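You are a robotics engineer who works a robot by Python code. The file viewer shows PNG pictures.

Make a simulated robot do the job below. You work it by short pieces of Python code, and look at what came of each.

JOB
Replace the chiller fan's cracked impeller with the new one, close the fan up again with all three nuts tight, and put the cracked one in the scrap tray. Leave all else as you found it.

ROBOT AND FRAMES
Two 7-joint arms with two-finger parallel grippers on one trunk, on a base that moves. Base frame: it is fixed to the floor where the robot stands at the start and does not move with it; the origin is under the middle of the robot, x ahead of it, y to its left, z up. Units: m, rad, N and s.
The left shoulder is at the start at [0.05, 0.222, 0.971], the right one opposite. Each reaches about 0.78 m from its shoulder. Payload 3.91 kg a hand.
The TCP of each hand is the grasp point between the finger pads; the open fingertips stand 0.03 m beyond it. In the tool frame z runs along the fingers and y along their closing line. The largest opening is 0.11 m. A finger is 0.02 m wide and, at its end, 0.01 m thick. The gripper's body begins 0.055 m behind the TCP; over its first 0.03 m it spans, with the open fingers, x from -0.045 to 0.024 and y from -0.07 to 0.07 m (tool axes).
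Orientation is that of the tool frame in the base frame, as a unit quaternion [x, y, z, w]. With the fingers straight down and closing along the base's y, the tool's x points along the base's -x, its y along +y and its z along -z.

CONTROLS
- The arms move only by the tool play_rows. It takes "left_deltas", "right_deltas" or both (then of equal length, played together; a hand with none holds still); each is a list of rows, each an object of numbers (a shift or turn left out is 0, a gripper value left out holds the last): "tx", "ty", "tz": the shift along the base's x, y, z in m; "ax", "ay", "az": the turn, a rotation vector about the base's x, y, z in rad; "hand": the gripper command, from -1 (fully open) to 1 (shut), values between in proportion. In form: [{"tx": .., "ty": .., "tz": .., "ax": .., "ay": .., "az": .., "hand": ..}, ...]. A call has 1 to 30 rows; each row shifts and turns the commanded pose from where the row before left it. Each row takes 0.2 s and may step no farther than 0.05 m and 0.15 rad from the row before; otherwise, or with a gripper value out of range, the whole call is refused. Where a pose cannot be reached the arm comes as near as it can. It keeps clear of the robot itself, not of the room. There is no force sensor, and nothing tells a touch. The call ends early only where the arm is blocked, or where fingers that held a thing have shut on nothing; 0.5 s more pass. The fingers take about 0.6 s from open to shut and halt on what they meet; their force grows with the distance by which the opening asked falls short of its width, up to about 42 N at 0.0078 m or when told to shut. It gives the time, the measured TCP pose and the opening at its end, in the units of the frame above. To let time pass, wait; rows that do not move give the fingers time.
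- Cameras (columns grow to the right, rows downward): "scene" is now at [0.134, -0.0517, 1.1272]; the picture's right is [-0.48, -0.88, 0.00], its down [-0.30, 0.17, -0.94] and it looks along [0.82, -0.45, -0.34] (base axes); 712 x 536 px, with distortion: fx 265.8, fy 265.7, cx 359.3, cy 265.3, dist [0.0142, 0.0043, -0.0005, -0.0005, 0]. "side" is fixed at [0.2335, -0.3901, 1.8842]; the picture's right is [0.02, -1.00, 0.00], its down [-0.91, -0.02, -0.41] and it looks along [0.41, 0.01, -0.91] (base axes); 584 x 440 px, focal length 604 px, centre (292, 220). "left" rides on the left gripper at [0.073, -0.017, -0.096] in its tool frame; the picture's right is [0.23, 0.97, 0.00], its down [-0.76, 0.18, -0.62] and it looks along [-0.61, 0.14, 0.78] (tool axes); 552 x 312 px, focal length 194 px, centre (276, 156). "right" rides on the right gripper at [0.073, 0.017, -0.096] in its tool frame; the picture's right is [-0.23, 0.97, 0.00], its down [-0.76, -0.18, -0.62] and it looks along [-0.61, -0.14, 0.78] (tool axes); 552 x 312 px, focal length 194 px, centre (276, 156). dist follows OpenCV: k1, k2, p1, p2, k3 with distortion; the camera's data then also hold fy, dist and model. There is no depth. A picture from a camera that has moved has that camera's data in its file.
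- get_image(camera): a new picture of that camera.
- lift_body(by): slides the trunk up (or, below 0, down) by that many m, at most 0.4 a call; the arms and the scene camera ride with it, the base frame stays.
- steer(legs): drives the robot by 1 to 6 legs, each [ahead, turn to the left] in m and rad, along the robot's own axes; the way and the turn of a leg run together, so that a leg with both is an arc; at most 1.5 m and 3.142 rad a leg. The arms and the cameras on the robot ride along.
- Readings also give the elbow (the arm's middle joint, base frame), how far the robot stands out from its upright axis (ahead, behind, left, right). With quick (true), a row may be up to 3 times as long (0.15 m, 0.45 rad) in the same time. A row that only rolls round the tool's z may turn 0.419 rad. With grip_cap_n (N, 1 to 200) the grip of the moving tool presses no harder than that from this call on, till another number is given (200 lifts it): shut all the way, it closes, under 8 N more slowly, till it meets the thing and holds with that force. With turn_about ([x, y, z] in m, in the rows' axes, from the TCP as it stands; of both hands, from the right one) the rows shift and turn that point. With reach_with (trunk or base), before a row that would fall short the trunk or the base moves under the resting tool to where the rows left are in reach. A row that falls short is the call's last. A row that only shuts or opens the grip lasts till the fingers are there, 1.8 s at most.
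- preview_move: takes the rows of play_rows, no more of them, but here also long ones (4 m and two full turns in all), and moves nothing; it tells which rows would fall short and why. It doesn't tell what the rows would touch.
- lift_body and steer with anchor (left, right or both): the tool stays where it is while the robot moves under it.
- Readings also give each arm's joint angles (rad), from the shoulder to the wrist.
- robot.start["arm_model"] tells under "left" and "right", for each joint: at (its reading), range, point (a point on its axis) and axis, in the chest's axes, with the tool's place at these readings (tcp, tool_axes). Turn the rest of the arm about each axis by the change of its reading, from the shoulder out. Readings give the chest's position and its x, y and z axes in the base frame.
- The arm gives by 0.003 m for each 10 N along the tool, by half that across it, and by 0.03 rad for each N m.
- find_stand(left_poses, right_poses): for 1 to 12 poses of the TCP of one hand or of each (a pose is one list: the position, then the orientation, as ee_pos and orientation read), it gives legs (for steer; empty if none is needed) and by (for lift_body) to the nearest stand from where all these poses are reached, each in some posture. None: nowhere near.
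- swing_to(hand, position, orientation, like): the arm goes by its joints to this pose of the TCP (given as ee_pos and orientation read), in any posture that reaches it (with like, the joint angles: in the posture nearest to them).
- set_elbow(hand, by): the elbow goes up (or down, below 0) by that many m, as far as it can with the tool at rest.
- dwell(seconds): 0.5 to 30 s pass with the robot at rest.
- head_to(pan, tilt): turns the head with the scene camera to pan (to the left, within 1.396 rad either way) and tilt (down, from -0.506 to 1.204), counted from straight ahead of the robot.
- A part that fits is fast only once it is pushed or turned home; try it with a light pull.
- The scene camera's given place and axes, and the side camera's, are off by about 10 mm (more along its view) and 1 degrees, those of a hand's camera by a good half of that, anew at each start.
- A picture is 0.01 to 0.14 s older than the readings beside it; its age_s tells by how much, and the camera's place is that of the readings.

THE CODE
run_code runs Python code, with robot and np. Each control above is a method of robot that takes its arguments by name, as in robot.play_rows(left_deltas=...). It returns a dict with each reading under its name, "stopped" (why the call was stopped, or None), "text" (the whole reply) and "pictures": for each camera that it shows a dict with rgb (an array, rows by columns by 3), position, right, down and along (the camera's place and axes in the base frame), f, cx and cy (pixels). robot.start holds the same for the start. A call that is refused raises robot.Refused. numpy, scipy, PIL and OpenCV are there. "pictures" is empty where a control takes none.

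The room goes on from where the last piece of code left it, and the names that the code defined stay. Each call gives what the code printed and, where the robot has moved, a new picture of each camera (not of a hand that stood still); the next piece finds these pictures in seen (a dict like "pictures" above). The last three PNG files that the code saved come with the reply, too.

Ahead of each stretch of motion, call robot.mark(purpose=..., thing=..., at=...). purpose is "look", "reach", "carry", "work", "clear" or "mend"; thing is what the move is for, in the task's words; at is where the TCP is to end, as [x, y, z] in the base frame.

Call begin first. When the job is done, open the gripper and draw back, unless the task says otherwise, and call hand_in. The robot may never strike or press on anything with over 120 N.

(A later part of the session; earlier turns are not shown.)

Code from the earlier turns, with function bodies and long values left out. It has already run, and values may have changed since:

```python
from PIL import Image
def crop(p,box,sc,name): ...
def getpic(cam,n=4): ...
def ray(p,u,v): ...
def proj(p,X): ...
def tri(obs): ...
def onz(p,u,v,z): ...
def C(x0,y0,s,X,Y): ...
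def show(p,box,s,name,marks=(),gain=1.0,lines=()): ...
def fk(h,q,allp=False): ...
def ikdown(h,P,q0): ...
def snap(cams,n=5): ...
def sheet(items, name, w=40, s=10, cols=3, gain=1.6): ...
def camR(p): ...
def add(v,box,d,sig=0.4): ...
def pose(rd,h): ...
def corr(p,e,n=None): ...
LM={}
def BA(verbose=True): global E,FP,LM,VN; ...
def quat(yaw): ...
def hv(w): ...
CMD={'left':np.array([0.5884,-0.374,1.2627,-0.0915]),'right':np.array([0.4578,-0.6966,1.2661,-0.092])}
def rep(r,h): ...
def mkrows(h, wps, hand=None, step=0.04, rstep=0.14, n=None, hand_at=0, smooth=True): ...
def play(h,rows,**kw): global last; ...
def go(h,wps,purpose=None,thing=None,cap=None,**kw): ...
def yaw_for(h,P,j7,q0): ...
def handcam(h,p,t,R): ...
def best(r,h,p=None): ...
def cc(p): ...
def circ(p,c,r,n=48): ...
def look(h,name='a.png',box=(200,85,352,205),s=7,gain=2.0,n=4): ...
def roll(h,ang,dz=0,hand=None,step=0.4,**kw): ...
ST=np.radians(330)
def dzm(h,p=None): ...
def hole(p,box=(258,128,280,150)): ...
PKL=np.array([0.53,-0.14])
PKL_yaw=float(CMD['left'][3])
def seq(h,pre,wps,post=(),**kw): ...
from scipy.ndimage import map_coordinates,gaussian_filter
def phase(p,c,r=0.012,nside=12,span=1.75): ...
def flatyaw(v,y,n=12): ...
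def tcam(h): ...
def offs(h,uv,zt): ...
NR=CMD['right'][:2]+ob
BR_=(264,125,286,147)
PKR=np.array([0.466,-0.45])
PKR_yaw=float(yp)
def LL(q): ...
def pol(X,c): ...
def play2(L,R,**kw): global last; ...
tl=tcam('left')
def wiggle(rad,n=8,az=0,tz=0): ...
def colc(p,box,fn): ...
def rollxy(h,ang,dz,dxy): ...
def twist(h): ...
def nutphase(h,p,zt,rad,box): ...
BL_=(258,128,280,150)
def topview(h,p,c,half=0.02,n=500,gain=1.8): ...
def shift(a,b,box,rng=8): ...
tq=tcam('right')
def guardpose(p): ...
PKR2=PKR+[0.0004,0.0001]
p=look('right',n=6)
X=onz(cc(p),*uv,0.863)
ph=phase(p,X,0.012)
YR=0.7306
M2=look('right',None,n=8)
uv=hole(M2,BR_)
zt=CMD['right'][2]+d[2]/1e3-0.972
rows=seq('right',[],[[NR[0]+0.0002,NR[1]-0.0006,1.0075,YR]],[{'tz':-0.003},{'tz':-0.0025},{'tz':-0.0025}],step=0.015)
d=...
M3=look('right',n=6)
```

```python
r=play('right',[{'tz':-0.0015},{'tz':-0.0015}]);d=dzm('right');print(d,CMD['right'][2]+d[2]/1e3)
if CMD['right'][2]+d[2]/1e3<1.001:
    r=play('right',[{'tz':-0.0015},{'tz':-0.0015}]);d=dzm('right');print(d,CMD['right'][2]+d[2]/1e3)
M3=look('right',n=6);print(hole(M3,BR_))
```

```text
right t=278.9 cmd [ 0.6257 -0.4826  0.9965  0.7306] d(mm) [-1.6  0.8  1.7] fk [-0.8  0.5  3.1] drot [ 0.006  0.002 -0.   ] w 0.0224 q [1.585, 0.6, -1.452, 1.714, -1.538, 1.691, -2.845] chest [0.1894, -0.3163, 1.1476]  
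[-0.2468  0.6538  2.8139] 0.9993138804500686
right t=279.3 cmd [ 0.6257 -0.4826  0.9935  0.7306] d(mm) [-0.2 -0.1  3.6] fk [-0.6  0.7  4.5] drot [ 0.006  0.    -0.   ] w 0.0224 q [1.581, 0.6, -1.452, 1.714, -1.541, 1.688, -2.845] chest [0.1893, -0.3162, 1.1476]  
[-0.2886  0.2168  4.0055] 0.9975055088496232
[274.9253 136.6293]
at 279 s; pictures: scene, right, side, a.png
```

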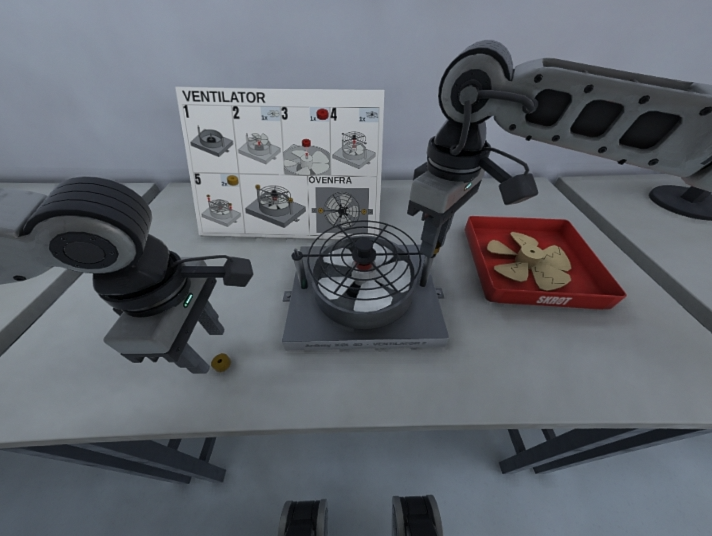

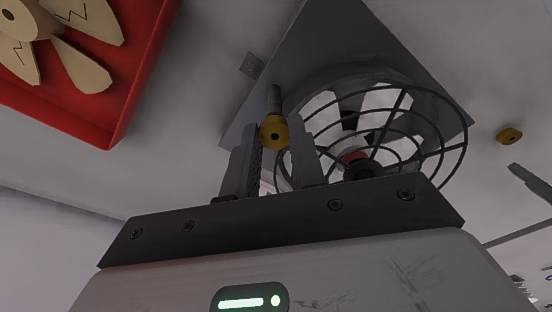

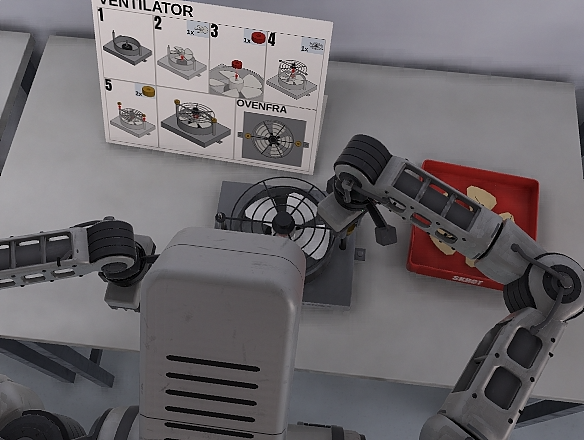

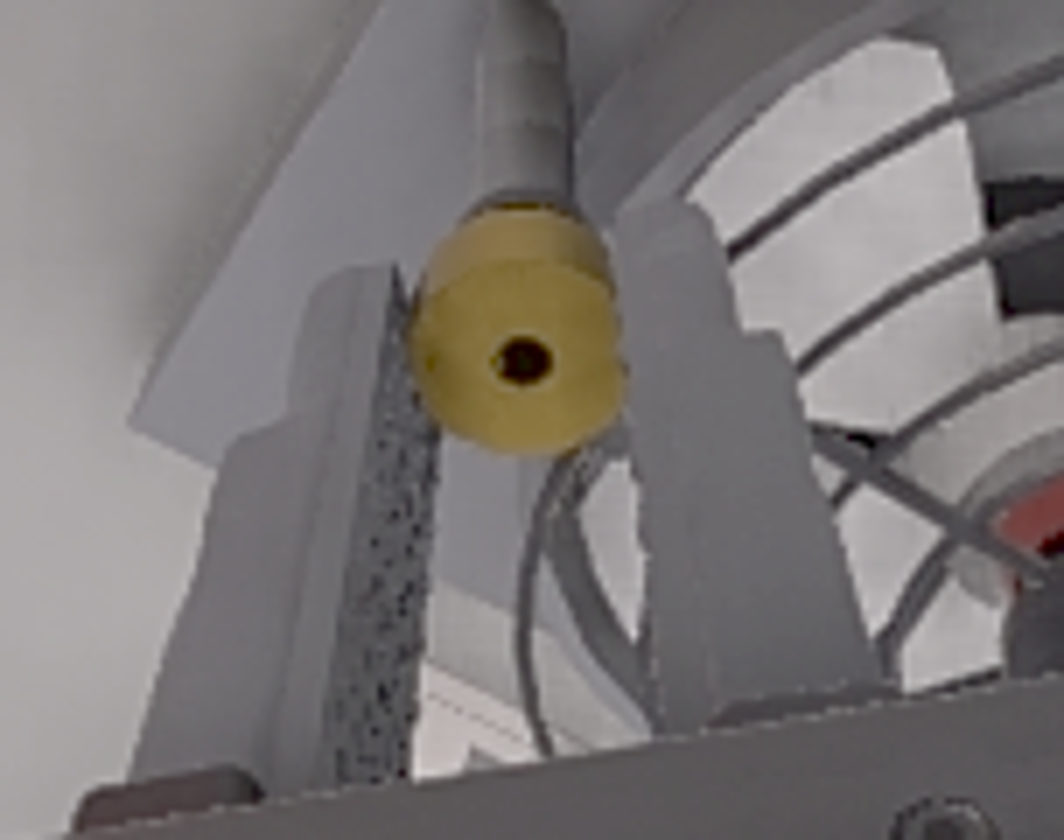

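```python
def rundown(h,box,zoff,dxy):
    ims=[]
    r=play(h,rollxy(h,-ST,-0.0008,dxy));d=dzm(h);z1=CMD[h][2]+d[2]/1e3;print(d,z1)
    r=play(h,[{'tz':0.005}]);d=dzm(h);z2=CMD[h][2]+d[2]/1e3;print('pull',d,z2)
    p=look(h,None);ims.append((p,238,95))
    if z2-z1>0.0015: print('NOT CAUGHT');return ims
    for k in range(3):
        r=play(h,[{'hand':hv(0.036),'tz':float(0.9962-zoff-CMD[h][2]) if k==0 else 0.0}]+roll(h,ST))
        r=play(h,[{'hand':1.0}]+roll(h,-ST,-0.0009))
        p=look(h,None);d=dzm(h);print(k+2,d,hole(p,box),twist(h));ims.append((p,238,95))
        if twist(h)>0.01:break
    return ims
robot.mark(purpose='work',thing='right guard nut',at=[*map(float,NR),0.993])
ims=rundown('right',BR_,0.0015,[0,0.0004])
sheet(ims,'a.png',w=70,s=6,gain=2,cols=2)
```

```text
right t=282.9 cmd [ 0.6257 -0.4822  0.9927 -5.029 ] d(mm) [-0.1 -0.5  3.7] fk [-0.2 -0.1  3. ] drot [-0.004 -0.001 -0.002] w 0.0224 q [1.66, 0.6, -1.557, 1.712, -1.491, 1.627, 2.911] chest [0.1893, -0.3162, 1.1458]  
[ 0.0162 -0.417   3.5897] 0.9962897133433989
right t=283.2 cmd [ 0.6257 -0.4822  0.9977 -5.029 ] d(mm) [ 0.  -0.5 -1.3] fk [-0.7  0.3 -2.2] drot [-0.003  0.    -0.002] w 0.0224 q [1.66, 0.599, -1.557, 1.712, -1.489, 1.628, 2.913] chest [0.1898, -0.3166, 1.1456]  
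pull [-0.0908 -0.2561 -1.4529] 0.9962470748727702
right t=287.1 cmd [ 0.6257 -0.4822  0.9947  0.7306] d(mm) [-0.1 -0.   2.4] fk [-1.  -0.1  0.9] drot [-0.004  0.    -0.   ] w 0.0362 q [1.581, 0.6, -1.461, 1.719, -1.548, 1.684, -2.847] chest [0.1882, -0.3159, 1.1479]  
right t=291.5 cmd [ 0.6257 -0.4822  0.9938 -5.029 ] d(mm) [-0.7 -0.5  0.9] fk [-0.9 -0.7  1.4] drot [-0.003 -0.002  0.   ] w 0.0237 q [1.656, 0.604, -1.55, 1.717, -1.494, 1.63, 2.911] chest [0.1892, -0.3167, 1.1448]  
2 [-0.316  -0.8862  1.5332] [274.997  137.7574] -0.0002
right t=295.6 cmd [ 0.6257 -0.4822  0.9938  0.7306] d(mm) [-0.8 -1.5  1. ] fk [-1.1 -0.2 -0.4] drot [0.001 0.003 0.004] w 0.0355 q [1.578, 0.6, -1.463, 1.717, -1.548, 1.682, -2.848] chest [0.1887, -0.3166, 1.1475]  
right t=299.9 cmd [ 0.6257 -0.4822  0.9929 -5.029 ] d(mm) [-0.3 -0.6 -0.2] fk [-1.  -0.2 -0.2] drot [-0.003 -0.002 -0.004] w 0.0234 q [1.648, 0.602, -1.552, 1.717, -1.501, 1.627, 2.913] chest [0.1881, -0.3166, 1.1461]  
3 [-0.3233 -0.4805 -0.0205] [275.1193 138.7632] -0.0027
right t=304.0 cmd [ 0.6257 -0.4822  0.9929  0.7306] d(mm) [-0.4 -0.2  0.4] fk [-1.3  0.4  0.6] drot [ 0.001 -0.004  0.001] w 0.0355 q [1.564, 0.6, -1.452, 1.721, -1.56, 1.684, -2.847] chest [0.1888, -0.3156, 1.1499]  
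right t=308.3 cmd [ 0.6257 -0.4822  0.992  -5.029 ] d(mm) [ 0.1 -0.7  0.3] fk [-0.9  0.2 -0.5] drot [-0.003 -0.002  0.   ] w 0.0224 q [1.644, 0.602, -1.55, 1.719, -1.506, 1.625, 2.913] chest [0.1908, -0.3164, 1.1459]  
4 [-0.2069 -0.2703  0.3628] [274.8646 138.9681] 0.0005
at 308 s; pictures: scene, right, side, a.png
```

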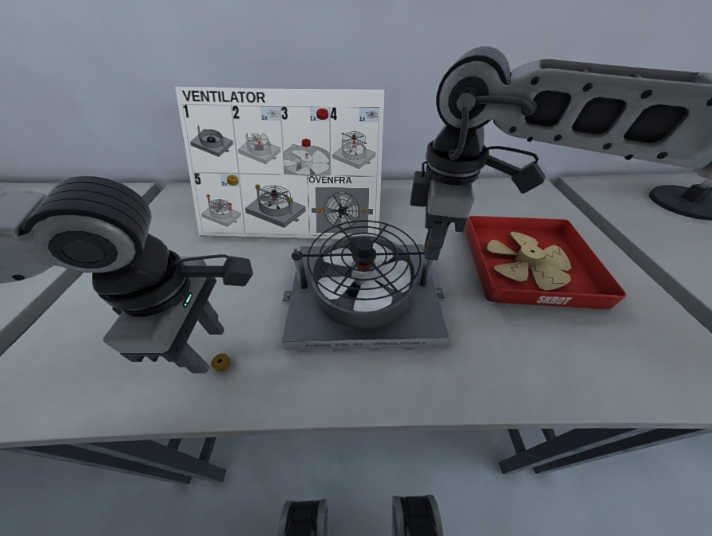

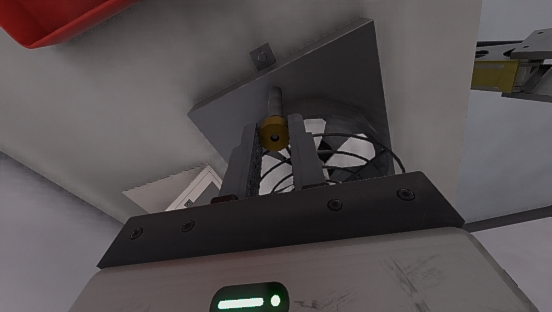

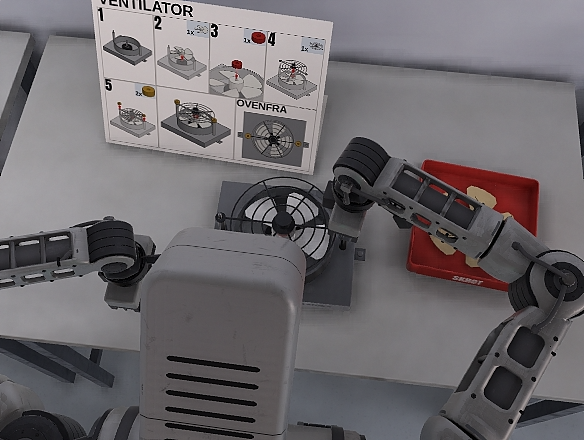

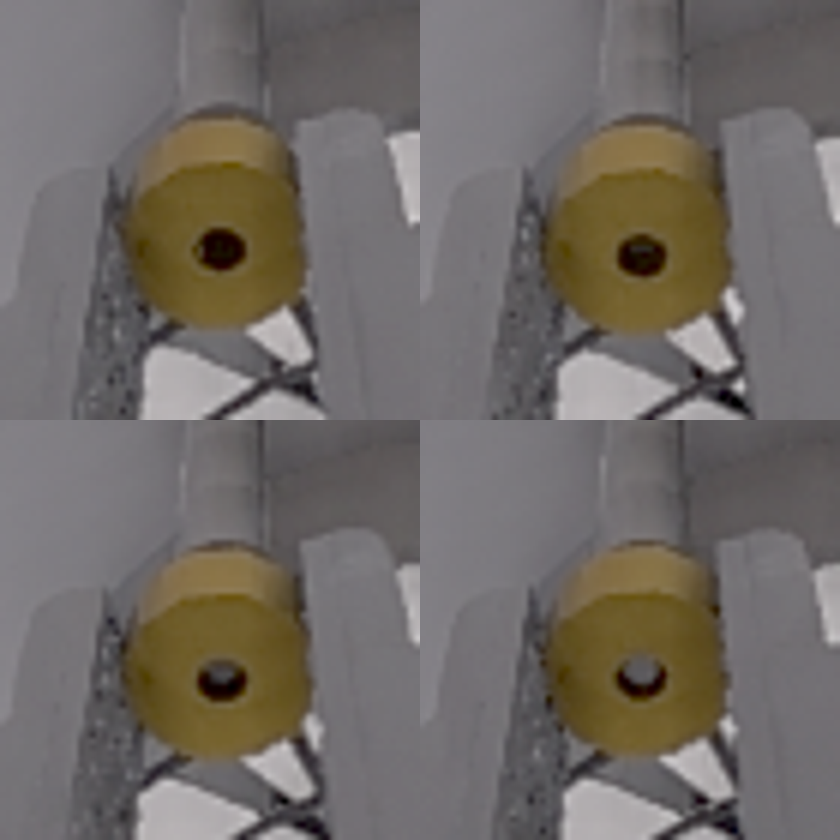

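```python
def wrap(a,per=np.pi/6): return (a+per/2)%per-per/2
def absphase(h,p,c,rad=0.012):
    # nut centre in the picture from its outline, then its vertex direction in the base frame
    X=np.array(c,float)
    for _ in range(2):
        ph=phase(p,X,rad,span=1.0)
    return ph['vertex'],ph['amp']
def tighten(h,c,box,first=2.3):
    r=play(h,[{'hand':hv(0.036),'tz':0.0003}]+roll(h,ST))
    r=play(h,[{'hand':1.0}]+roll(h,-first,-0.0003,step=0.3),grip_cap_n=200);tot=first;out=[]
    p=look(h,None,n=6);v,a=absphase(h,p,c);print(round(tot,2),'twist',twist(h),'vertex',round(v,3),a);out.append(p)
    for k in range(4):
        r=play(h,[{'az':-0.09},{'az':-0.12},{'az':-0.09}]);tot+=0.3
        p=look(h,None,n=6);v2,a=absphase(h,p,c);print(round(tot,2),'twist',twist(h),'vertex',round(v2,3),a,'moved',round(wrap(v2-v+0.15)-0.15,3));out.append(p)
        still=abs(wrap(v2-v))<0.06;v=v2
        if still:break
    Image.fromarray(np.hstack([topview(h,x,c,half=0.017,n=300) for x in out])).save('a.png')
    sheet([(x,238,95) for x in out],'b.png',w=70,s=6,gain=2,cols=3)
    return out
TRr=tighten('right',LM['nutR'],BR_)
```

```text
right t=312.6 cmd [ 0.6257 -0.4822  0.9923  0.7306] d(mm) [-0.1 -0.8 -0.3] fk [-1.   0.4  0.6] drot [0.    0.    0.001] w 0.0362 q [1.574, 0.6, -1.47, 1.719, -1.553, 1.672, -2.848] chest [0.188, -0.3161, 1.1508]  
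right t=315.2 cmd [ 0.6257 -0.4822  0.992  -1.5694] d(mm) [0.7 0.2 0.5] fk [-0.5  0.8  1.1] drot [ 0.001 -0.001  0.007] w 0.0236 q [1.587, 0.6, -1.482, 1.717, -1.543, 1.663, -0.552] chest [0.1907, -0.3172, 1.1495]  
2.3 twist 0.0066 vertex 0.171 0.067
right t=316.4 cmd [ 0.6257 -0.4822  0.992  -1.8694] d(mm) [ 0.4 -1.2 -0.9] fk [-1.1  0.3  1. ] drot [ 0.002 -0.003  0.005] w 0.0221 q [1.585, 0.604, -1.48, 1.723, -1.546, 1.662, -0.25] chest [0.1909, -0.3175, 1.1496]  
2.6 twist 0.0053 vertex 0.017 0.165 moved -0.154
right t=317.5 cmd [ 0.6257 -0.4822  0.992  -2.1694] d(mm) [ 0.4 -1.1 -0.9] fk [-1.  -0.5 -0.1] drot [ 0.002 -0.004  0.011] w 0.0221 q [1.618, 0.606, -1.518, 1.721, -1.522, 1.641, 0.044] chest [0.1893, -0.3158, 1.1469]  
2.9 twist 0.0097 vertex -0.179 0.078 moved -0.196
right t=318.4 cmd [ 0.6257 -0.4822  0.992  -2.4694] d(mm) [ 0.2 -1.2 -0.9] fk [-1.   0.1 -0.7] drot [-0.001  0.004  0.019] w 0.0227 q [1.616, 0.602, -1.518, 1.716, -1.52, 1.644, 0.332] chest [0.189, -0.3159, 1.1471]  
3.2 twist 0.0197 vertex 0.13 0.133 moved -0.214
right t=319.3 cmd [ 0.6257 -0.4822  0.992  -2.7694] d(mm) [ 0.1 -1.1 -0.9] fk [-1.   0.1 -0.7] drot [0.002 0.002 0.006] w 0.0239 q [1.616, 0.602, -1.518, 1.716, -1.52, 1.644, 0.644] chest [0.189, -0.3159, 1.1471]  
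3.5 twist 0.0071 vertex 0.1 0.029 moved -0.03
at 319 s; pictures: scene, right, side, a.png, b.png
```

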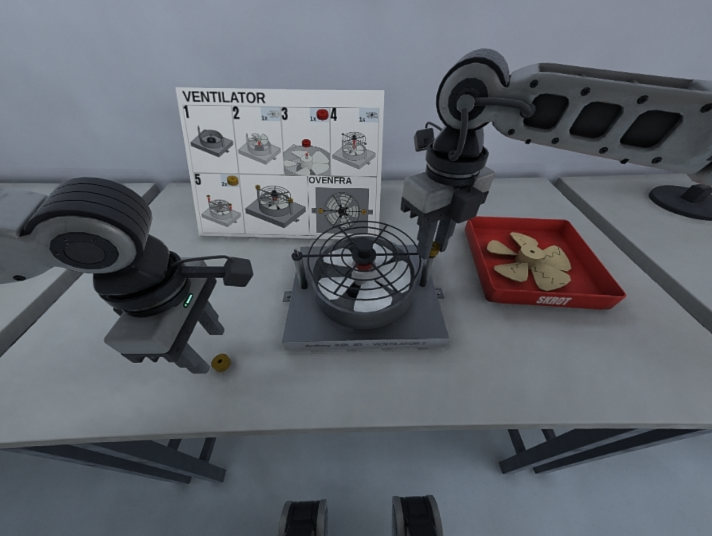

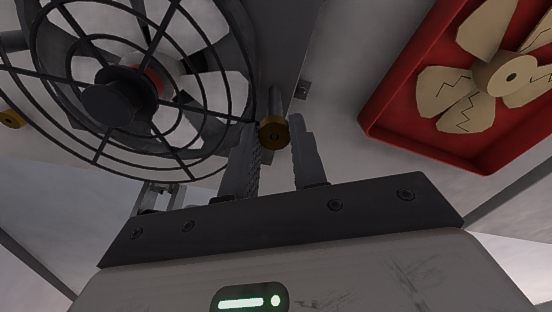

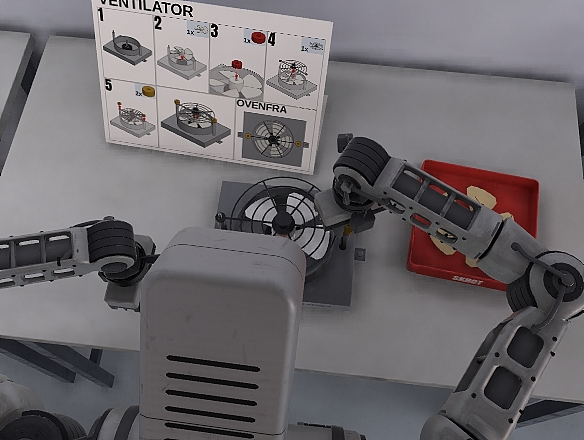

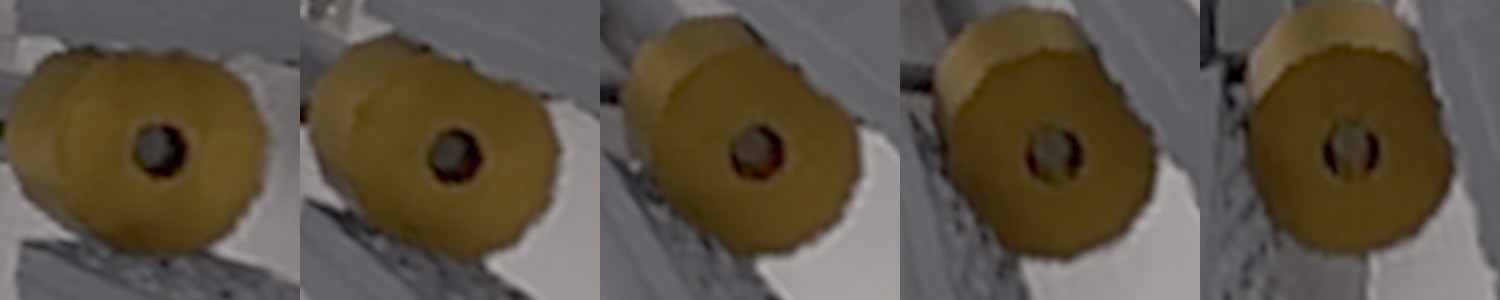

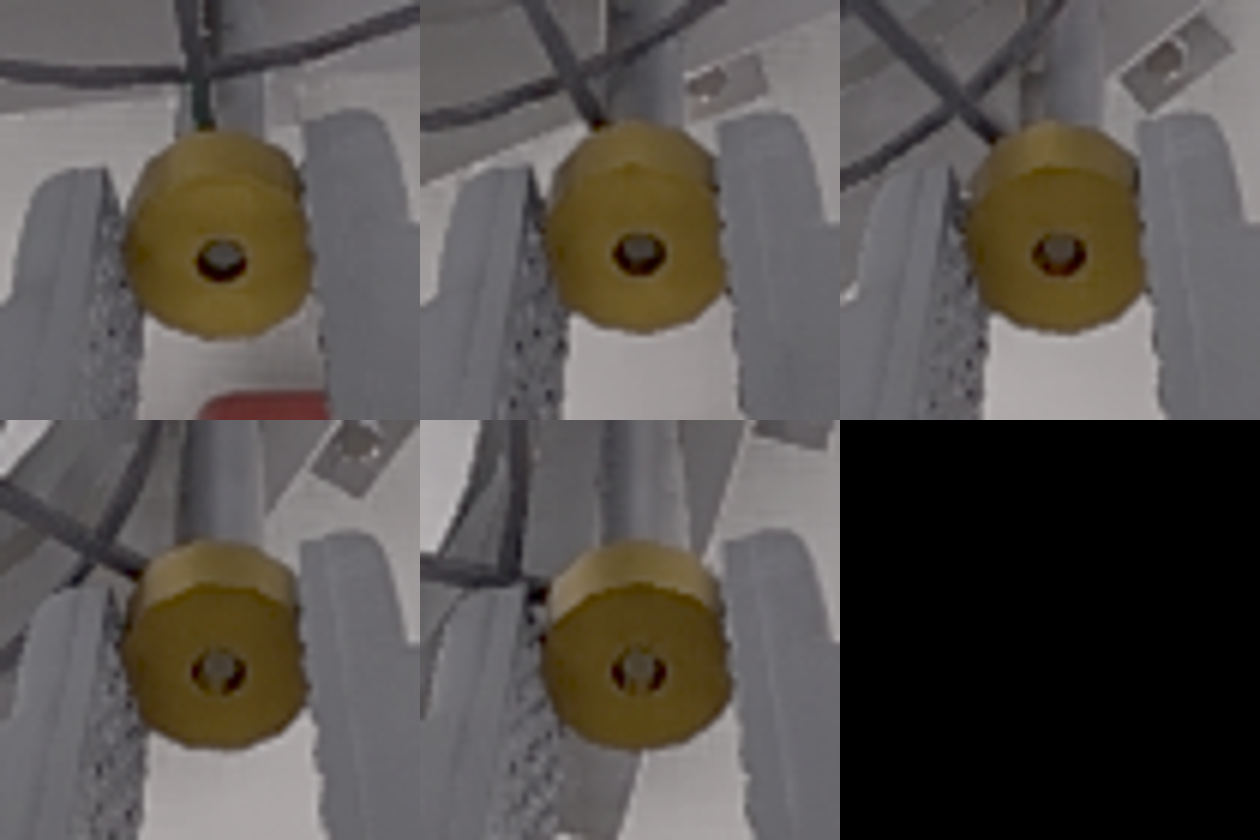

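```python
r=play('right',[{'az':-0.08},{'az':-0.1},{'az':-0.07}])
p=look('right',None,n=8);print(twist('right'),absphase('right',p,LM['nutR']))
Image.fromarray(np.hstack([topview('right',x,LM['nutR'],half=0.017,n=480,gain=2.2) for x in (TRr[-2],TRr[-1],p)])).save('a.png')
```

```text
right t=320.3 cmd [ 0.6257 -0.4822  0.992  -3.0194] d(mm) [ 0.  -0.9 -0.9] fk [-1.6  0.5 -0.7] drot [ 0.002  0.004 -0.002] w 0.023 q [1.616, 0.602, -1.518, 1.717, -1.518, 1.644, 0.906] chest [0.189, -0.3159, 1.1471]  
-0.0025 (np.float64(0.16554132346810738), np.float64(0.158))
at 320 s; pictures: scene, right, side, a.png
```

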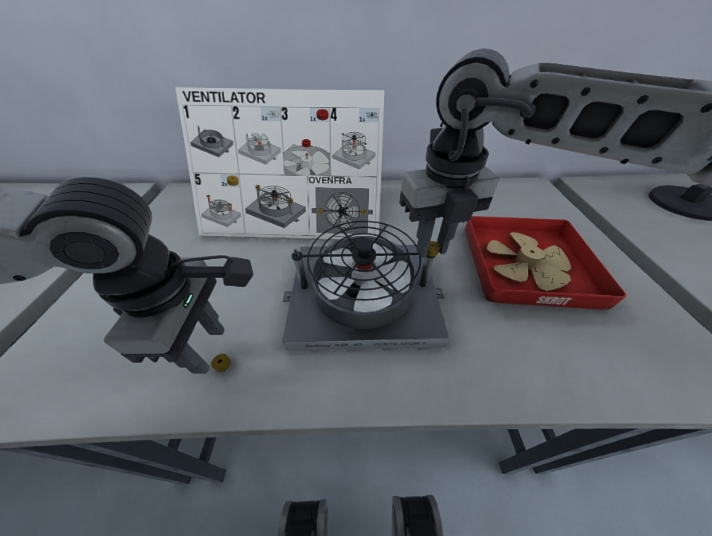

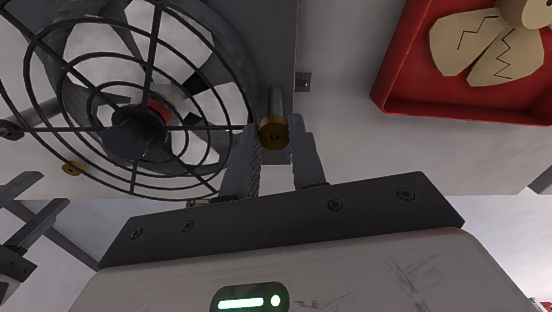

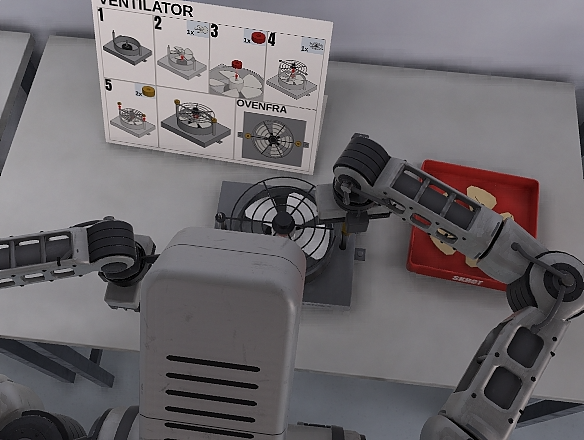

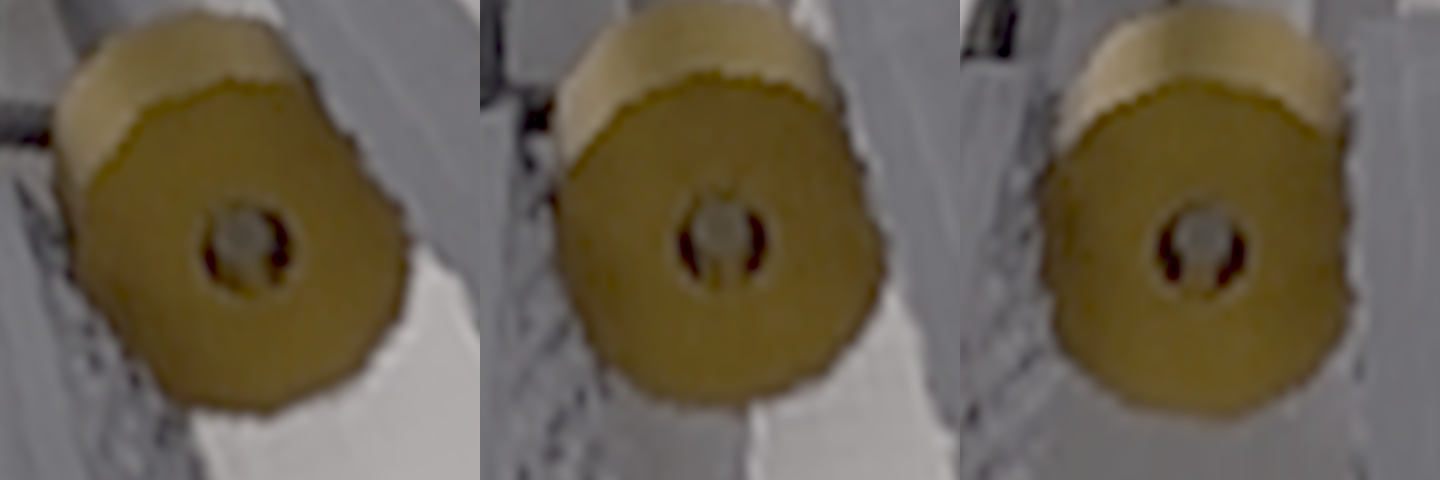

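```python
def phase2(p,c,r=0.012,span=0.85,plot=None):
    q=cc(p);away=np.arctan2(*(c-q['position'])[[1,0]]);zs=[];curves=[]
    for mid,cz in((away,0),(away+np.pi,0),(away+np.pi,-0.0125)):
        a=mid+np.linspace(-span,span,100);rr=np.linspace(r-0.0016,r+0.0016,65)
        X=c+[0,0,cz]+np.stack([np.outer(np.cos(a),rr),np.outer(np.sin(a),rr),np.zeros((100,65))],-1)
        uv=proj(q,X.reshape(-1,3))-0.5
        I=np.stack([map_coordinates(p['rgb'][...,k].astype(float),uv[:,::-1].T,order=3).reshape(100,65) for k in range(3)],-1)
        Gm=gaussian_filter(np.linalg.norm(np.gradient(I,axis=1),axis=2),(2,1));G=(Gm/Gm.max(1,keepdims=True))**6;e=(G*rr).sum(1)/G.sum(1)
        A=np.c_[np.ones(100),np.cos(a),np.sin(a),np.cos(12*a),np.sin(12*a)]
        s=np.linalg.lstsq(A,e,rcond=None)[0];res=np.std(e-A@s)
        zs.append((round(float(np.arctan2(s[4],s[3])/12%(np.pi/6)),3),round(float(np.hypot(*s[3:])*1e3),2),round(float(res*1e3),2)))
    return zs
for t_,x in zip((2.3,2.6,2.9,3.2,3.5,3.75),TRr+[p]): print(t_,phase2(x,LM['nutR']))
pRlast=p
```

```text
2.3 [(0.185, 0.09, 0.07), (0.017, 0.38, 0.46), (0.218, 0.48, 0.52)]
2.6 [(0.014, 0.16, 0.1), (0.506, 0.38, 0.45), (0.099, 0.19, 0.1)]
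2.9 [(0.332, 0.12, 0.09), (0.408, 0.21, 0.39), (0.263, 0.13, 0.11)]
3.2 [(0.126, 0.12, 0.09), (0.13, 0.31, 0.28), (0.11, 0.11, 0.07)]
3.5 [(0.149, 0.1, 0.18), (0.184, 0.06, 0.28), (0.015, 0.3, 0.4)]
3.75 [(0.165, 0.14, 0.1), (0.101, 0.28, 0.34), (0.068, 0.06, 0.19)]
at 320 s; pictures: none, as the robot has not moved
```

```python
y0=CMD['right'][3]
robot.mark(purpose='clear',thing='right guard nut',at=[0.54,-0.63,1.09])
r=play('right',seq('right',[{'hand':hv(0.045)},{'tz':0.006},{'tz':0.018}],[[0.61,-0.51,1.06,y0],[0.54,-0.63,1.09,y0]],step=0.035,hand=0.11,hand_at=1))
Lh=look('left',None,n=6);d=dzm('left');uv=hole(Lh,(262,101,279,118));zt=CMD['left'][2]+d[2]/1e3-0.863;ot,ob=offs('left',uv,zt);print(d,uv,zt,ot,ob)
X=onz(cc(Lh),*uv,0.863);ph=phase(Lh,X,0.012);yf=flatyaw(ph['vertex'],CMD['left'][3]);print(X,ph,yf)
assert np.linalg.norm(ob)<0.004
yf=float(np.clip(yf,PKL_yaw-0.2,PKL_yaw+0.1))
r=go('left',[[*(CMD['left'][:2]+ob),0.8835,yf]],'reach','left guard nut',step=0.015)
p=look('left',n=6);d=dzm('left');print(d);uv=hole(p);zt=CMD['left'][2]+d[2]/1e3-0.863;print(uv,zt,offs('left',uv,zt))
```

```text
right t=322.9 cmd [ 0.54   -0.63    1.09   -3.0194] d(mm) [-0.1  0.5  0.2] fk [-0.6 -0.4 -0.1] drot [ 0.    -0.004  0.006] w 0.1101 q [1.768, 1.115, -1.344, 1.963, -1.325, 1.902, 0.681] chest [0.1889, -0.316, 1.1471]  
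[-0.8661 -0.0616 -0.6083] [270.3832 109.3614] 0.06639169007390455 [ 0.0003 -0.0004] [ 0.0004 -0.0003]
[ 0.5297 -0.1403  0.863 ] {'r': np.float64(0.01201), 'dxy': array([-0.3863, -0.0769]), 'amp': np.float64(0.186), 'vertex': np.float64(0.040318063987592835)} 1.3493150029833398
left t=324.1 cmd [ 0.5304 -0.1403  0.8835  1.3493] d(mm) [ 0.4 -0.2 -0.1] fk [-0.8  0.4 -0.7] drot [0.004 0.001 0.   ] w 0.0455 q [1.496, 1.037, -1.784, 2.269, 1.36, -1.388, 2.7] chest [0.189, -0.3159, 1.1471]  
[-0.2178  0.4116 -0.2604]
[269.4622 139.1892] 0.02023960735373198 (array([0.0001, 0.0003]), array([-0.0004, -0.0001]))
at 324 s; pictures: scene, right, left, side, a.png
```

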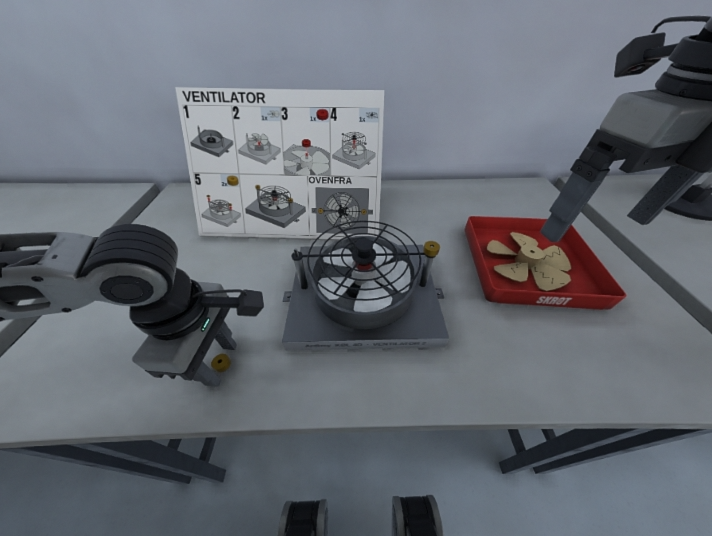

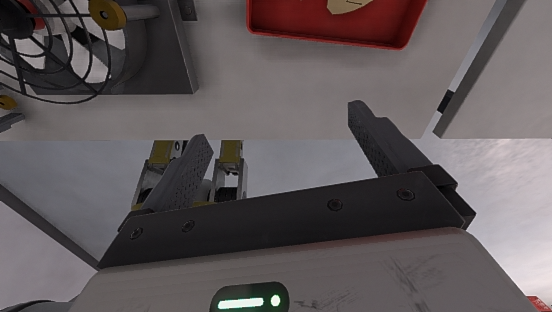

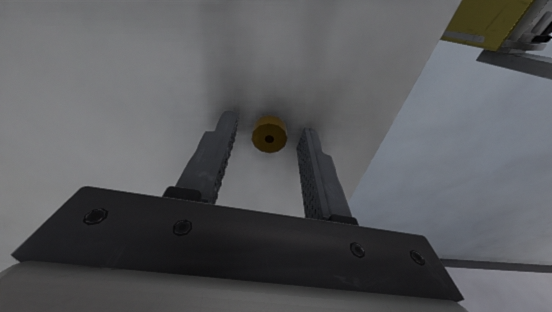

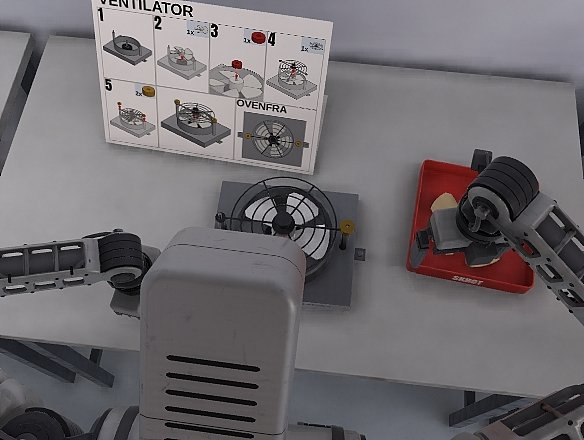

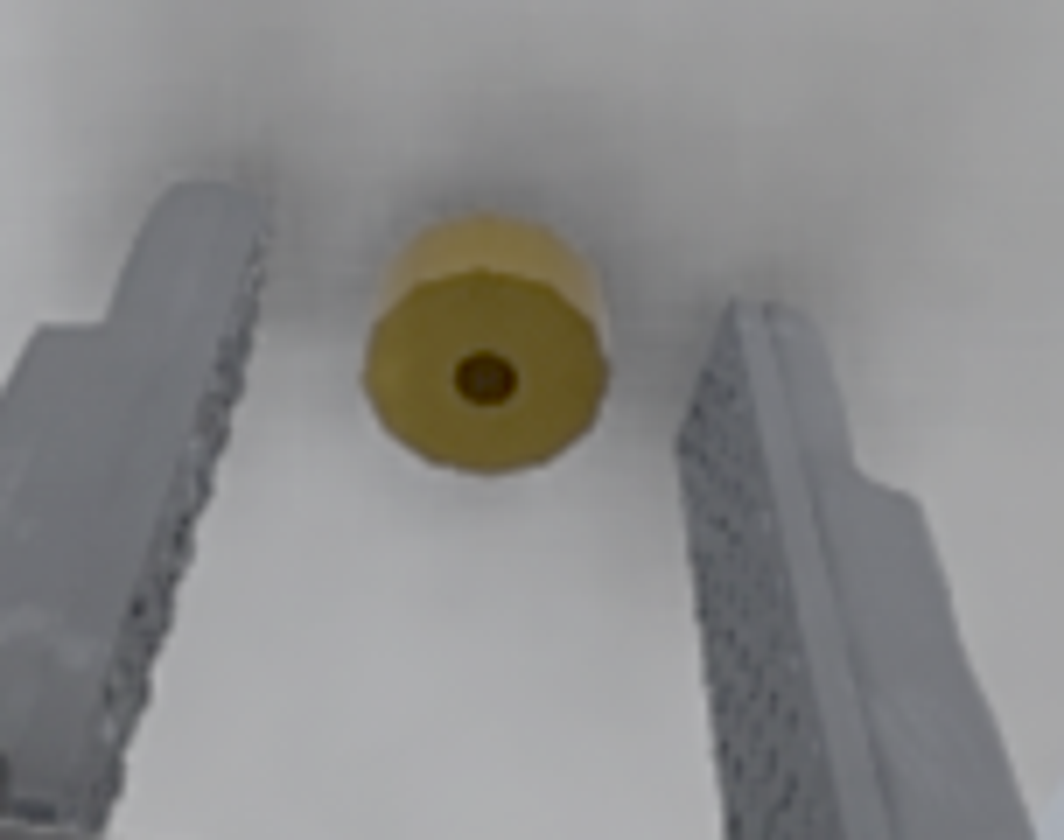

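```python
r=play('left',[{'hand':1.0}],grip_cap_n=35)
NL=np.array([0.648,-0.2673]);YL=1.604
robot.mark(purpose='carry',thing='left guard nut',at=[*map(float,NL),0.996])
rows=seq('left',[{'tz':0.008},{'tz':0.02}],[[*PKL,0.96,1.42],[PKL[0]+0.035,PKL[1]-0.035,1.025,1.5],[NL[0]-0.017,NL[1]+0.018,1.046,YL],[*NL,1.04,YL]],step=0.035)
r=play('left',rows)
K2=look('left',None,n=8);d=dzm('left');print(d);uv=hole(K2);print(uv,offs('left',uv,0.0203))
zt=CMD['left'][2]+d[2]/1e3-0.972
show(K2,(230,80,310,160),12,'a.png',gain=2.2,marks=[proj(tl,[0,0,zt]),proj(tl,[0,0,0.0203])]);print((proj(tl,[0,0,zt])-[230,80])*12)
```

```text
left t=325.2 cmd [ 0.5304 -0.1403  0.8835  1.3493] d(mm) [ 0.3 -0.2 -0.1] fk [-0.9  0.6 -0.7] drot [0.004 0.001 0.   ] w 0.023 q [1.496, 1.038, -1.784, 2.269, 1.361, -1.388, 2.7] chest [0.189, -0.3159, 1.1471]  
left t=327.9 cmd [ 0.648  -0.2673  1.04    1.604 ] d(mm) [-1.1 -2.6 -1.7] fk [-1.2 -0.9 -1.4] drot [ 0.004  0.001 -0.002] w 0.023 q [1.777, 0.483, -1.576, 1.625, 1.759, -1.656, 2.845] chest [0.1884, -0.3162, 1.146]  
[-1.2669 -1.229  -1.6205]
[268.1268 140.7113] (array([-0.0014, -0.0003]), array([0.0002, 0.0014]))
[489.5236 357.1112]
at 328 s; pictures: scene, left, side, a.png
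```

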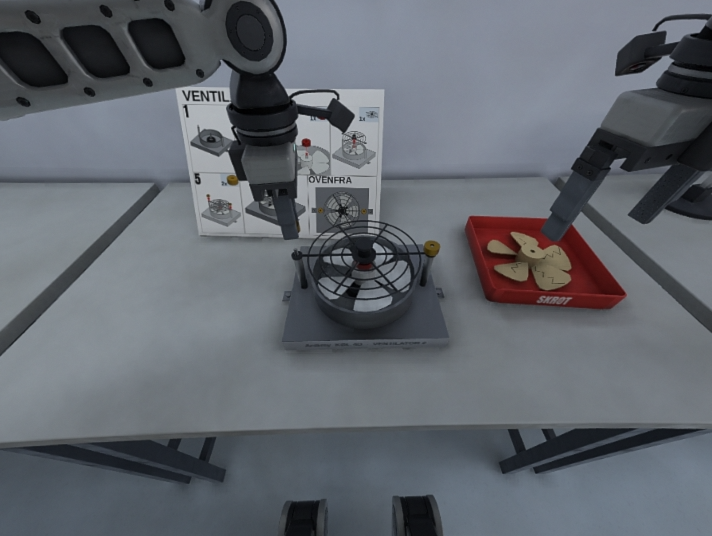

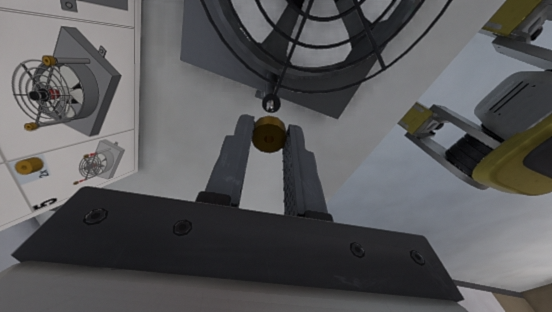

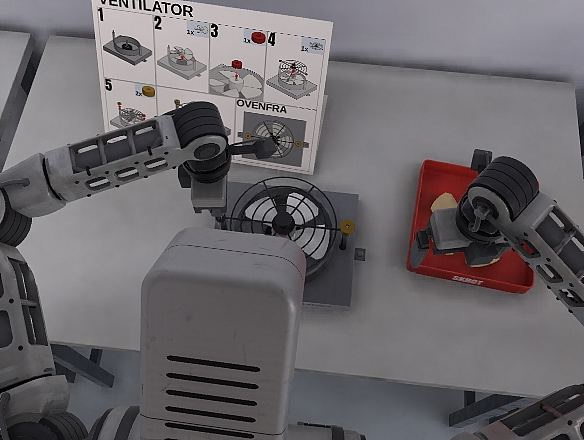

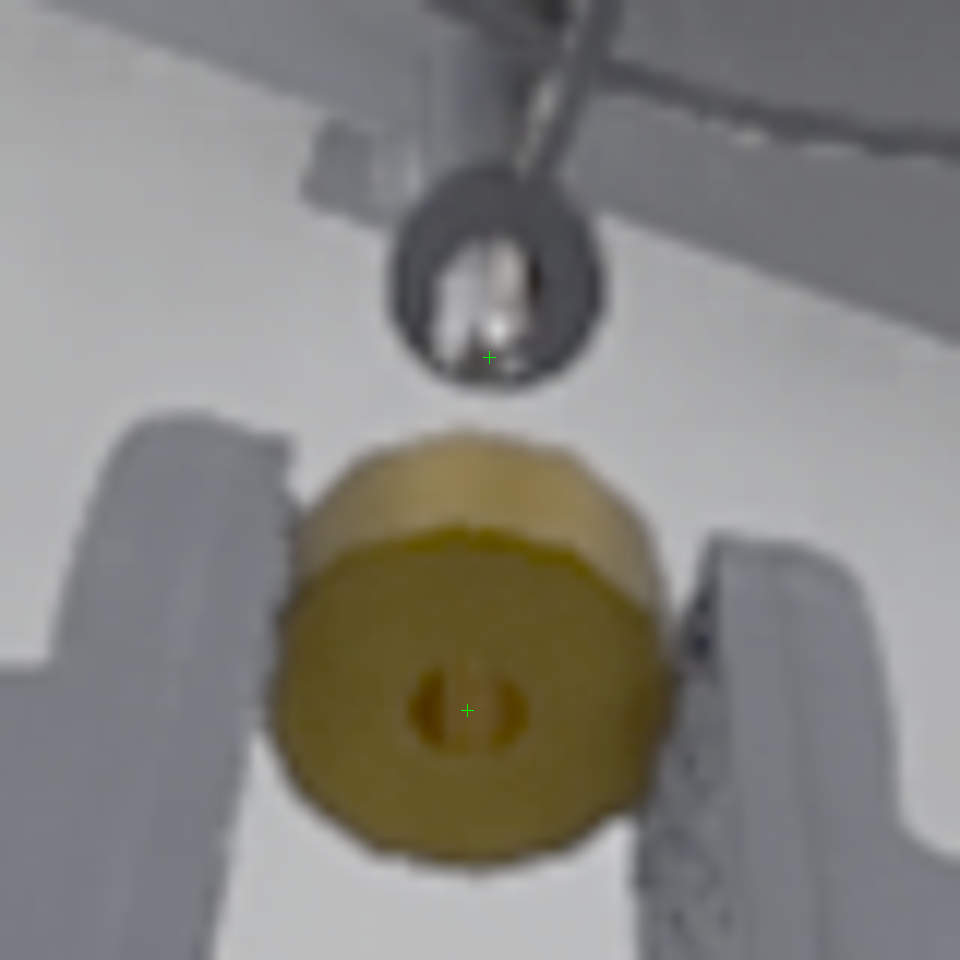

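```python
rows=seq('left',[],[[NL[0]+0.0004,NL[1]+0.0007,1.0095,YL]],[{'tz':-0.003},{'tz':-0.0025},{'tz':-0.0025},{'tz':-0.0015}],step=0.015)
r=play('left',rows);d=dzm('left');z=CMD['left'][2]+d[2]/1e3;print(d,z)
if z<1.002:
    dz=float(0.9972-0.0018-z)
    r=play('left',[{'tz':dz/2},{'tz':dz/2}]);d=dzm('left');print(d,CMD['left'][2]+d[2]/1e3)
K3=look('left',n=6)
```

```text
left t=329.6 cmd [ 0.6484 -0.2666  1.      1.604 ] d(mm) [ 0.2 -0.4  0.5] fk [-1.3  0.  -0.2] drot [ 0.007  0.002 -0.002] w 0.023 q [1.719, 0.496, -1.627, 1.655, 1.703, -1.58, 2.85] chest [0.1893, -0.3158, 1.1472]  
[-0.13   -0.0332 -0.1734] 0.9998265705138595
left t=330.3 cmd [ 0.6484 -0.2666  0.9956  1.604 ] d(mm) [-1.5 -1.1  0.5] fk [-0.4 -0.5  1.3] drot [ 0.007  0.002 -0.002] w 0.0227 q [1.712, 0.494, -1.628, 1.651, 1.698, -1.576, 2.848] chest [0.1872, -0.3157, 1.1473]  
[-1.1114 -0.5335  1.782 ] 0.9973554707208007
at 330 s; pictures: scene, left, side, a.png
```

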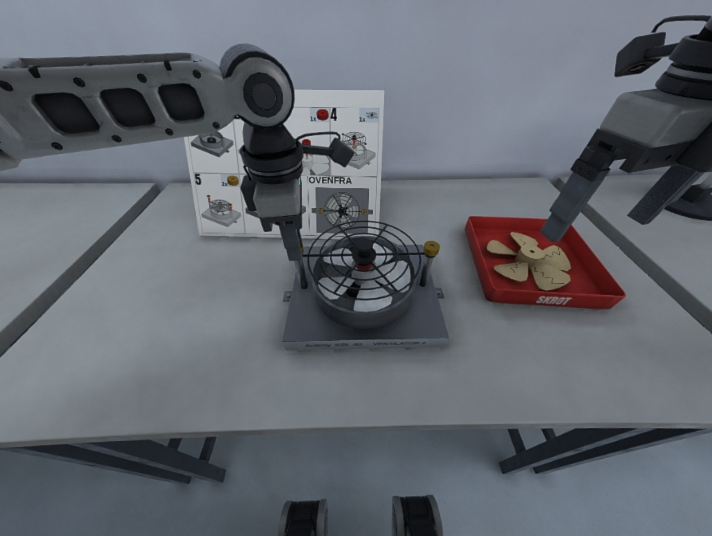

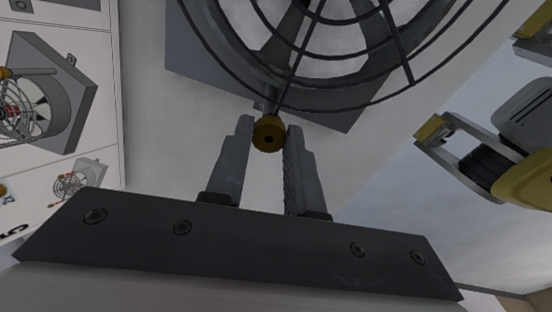

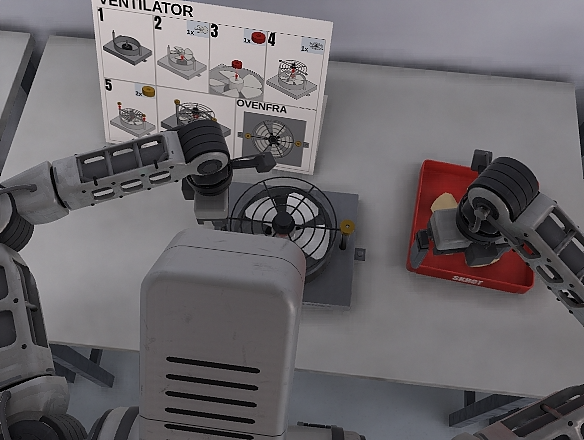

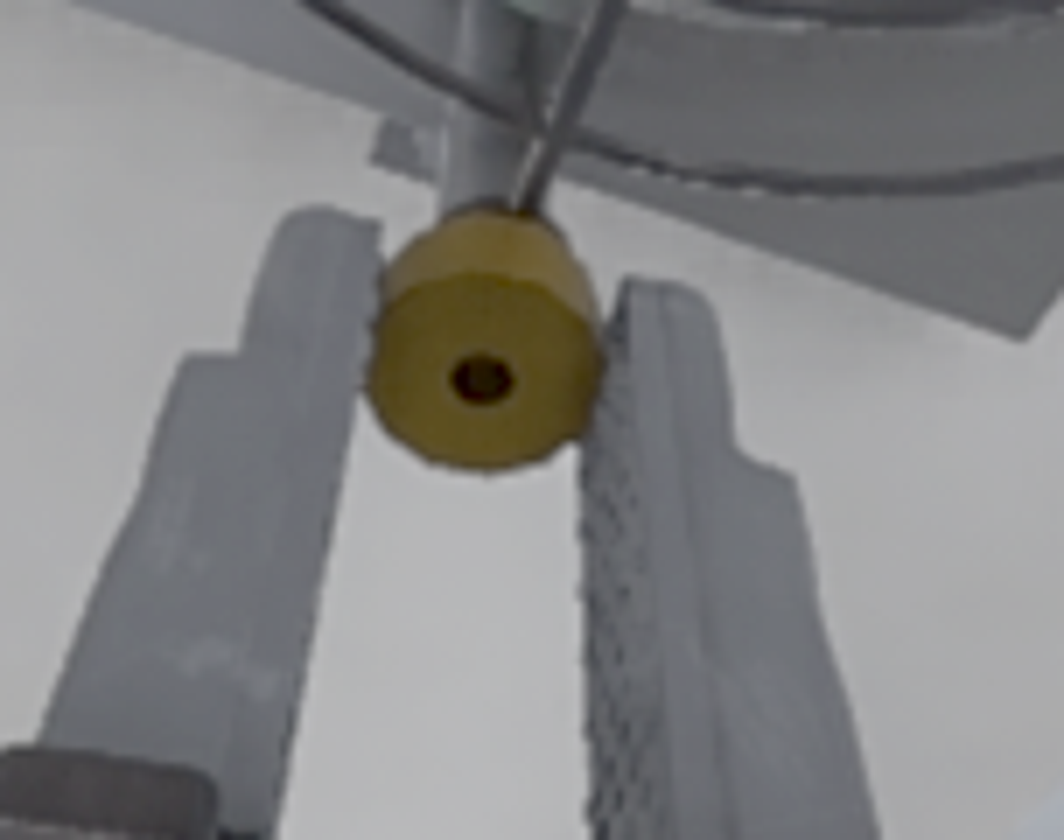

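```python
robot.mark(purpose='work',thing='left guard nut',at=[*map(float,NL),0.993])
ims=rundown('left',BL_,-0.0002,[-0.0001,-0.0004])
sheet(ims,'a.png',w=70,s=6,gain=2,cols=2)
```

```text
left t=333.9 cmd [ 0.6483 -0.267   0.9948 -4.1556] d(mm) [-0.2  0.2  1.9] fk [-0.9 -0.3  1.9] drot [-0.002 -0.003  0.002] w 0.0222 q [1.616, 0.499, -1.501, 1.662, 1.616, -1.655, -2.896] chest [0.1889, -0.3174, 1.1469]  
[-0.7665 -0.3393  1.8499] 0.9966233781771058
left t=334.2 cmd [ 0.6483 -0.267   0.9998 -4.1556] d(mm) [-0.1  0.2 -3.1] fk [-1.1  0.1 -2.7] drot [-0.004 -0.003  0.001] w 0.0222 q [1.616, 0.501, -1.499, 1.663, 1.618, -1.656, -2.897] chest [0.1894, -0.3178, 1.1467]  
pull [-0.7904 -0.2039 -3.0421] 0.996731357627641
left t=338.0 cmd [ 0.6483 -0.267   0.9964  1.604 ] d(mm) [ 0.7  0.4 -0.3] fk [-0.4  0.2 -0.3] drot [-0.001  0.004  0.001] w 0.0364 q [1.71, 0.499, -1.628, 1.656, 1.696, -1.569, 2.852] chest [0.1892, -0.3174, 1.1474]  
left t=342.2 cmd [ 0.6483 -0.267   0.9955 -4.1556] d(mm) [-0.2  0.6 -0.5] fk [-1.1  0.1 -1.7] drot [ 0.001  0.002 -0.003] w 0.0238 q [1.599, 0.497, -1.487, 1.658, 1.607, -1.667, -2.902] chest [0.1879, -0.3159, 1.1466]  
2 [-0.5055  0.0247 -1.2553] [268.1504 140.1261] -0.0028
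left t=346.2 cmd [ 0.6483 -0.267   0.9955  1.604 ] d(mm) [ 1.6  0.7 -1.1] fk [-0.8  0.  -2.3] drot [0.001 0.004 0.001] w 0.0355 q [1.707, 0.497, -1.63, 1.655, 1.695, -1.569, 2.852] chest [0.1883, -0.3159, 1.1463]  
left t=350.5 cmd [ 0.6483 -0.267   0.9946 -4.1556] d(mm) [-0.3  0.5 -0.9] fk [-0.8  0.1 -0.9] drot [-0.001  0.003 -0.003] w 0.0235 q [1.6, 0.497, -1.497, 1.658, 1.606, -1.658, -2.901] chest [0.1888, -0.3169, 1.1491]  
3 [-0.6278 -0.1206 -0.9793] [268.8066 140.4537] -0.0021
left t=354.5 cmd [ 0.6483 -0.267   0.9946  1.604 ] d(mm) [ 0.1  0.5 -1.3] fk [-1.3 -0.4 -1. ] drot [0.003 0.    0.004] w 0.0363 q [1.691, 0.497, -1.611, 1.66, 1.677, -1.581, 2.857] chest [0.1889, -0.3161, 1.1475]  
left t=358.7 cmd [ 0.6483 -0.267   0.9937 -4.1556] d(mm) [-1.   0.3 -2.4] fk [-0.8  0.2 -1.9] drot [ 0.001  0.002 -0.004] w 0.0224 q [1.602, 0.497, -1.501, 1.658, 1.607, -1.656, -2.902] chest [0.1891, -0.3165, 1.1477]  
4 [-0.9683  0.0385 -2.0102] [268.3292 141.6262] -0.0031
at 359 s; pictures: scene, left, side, a.png
```

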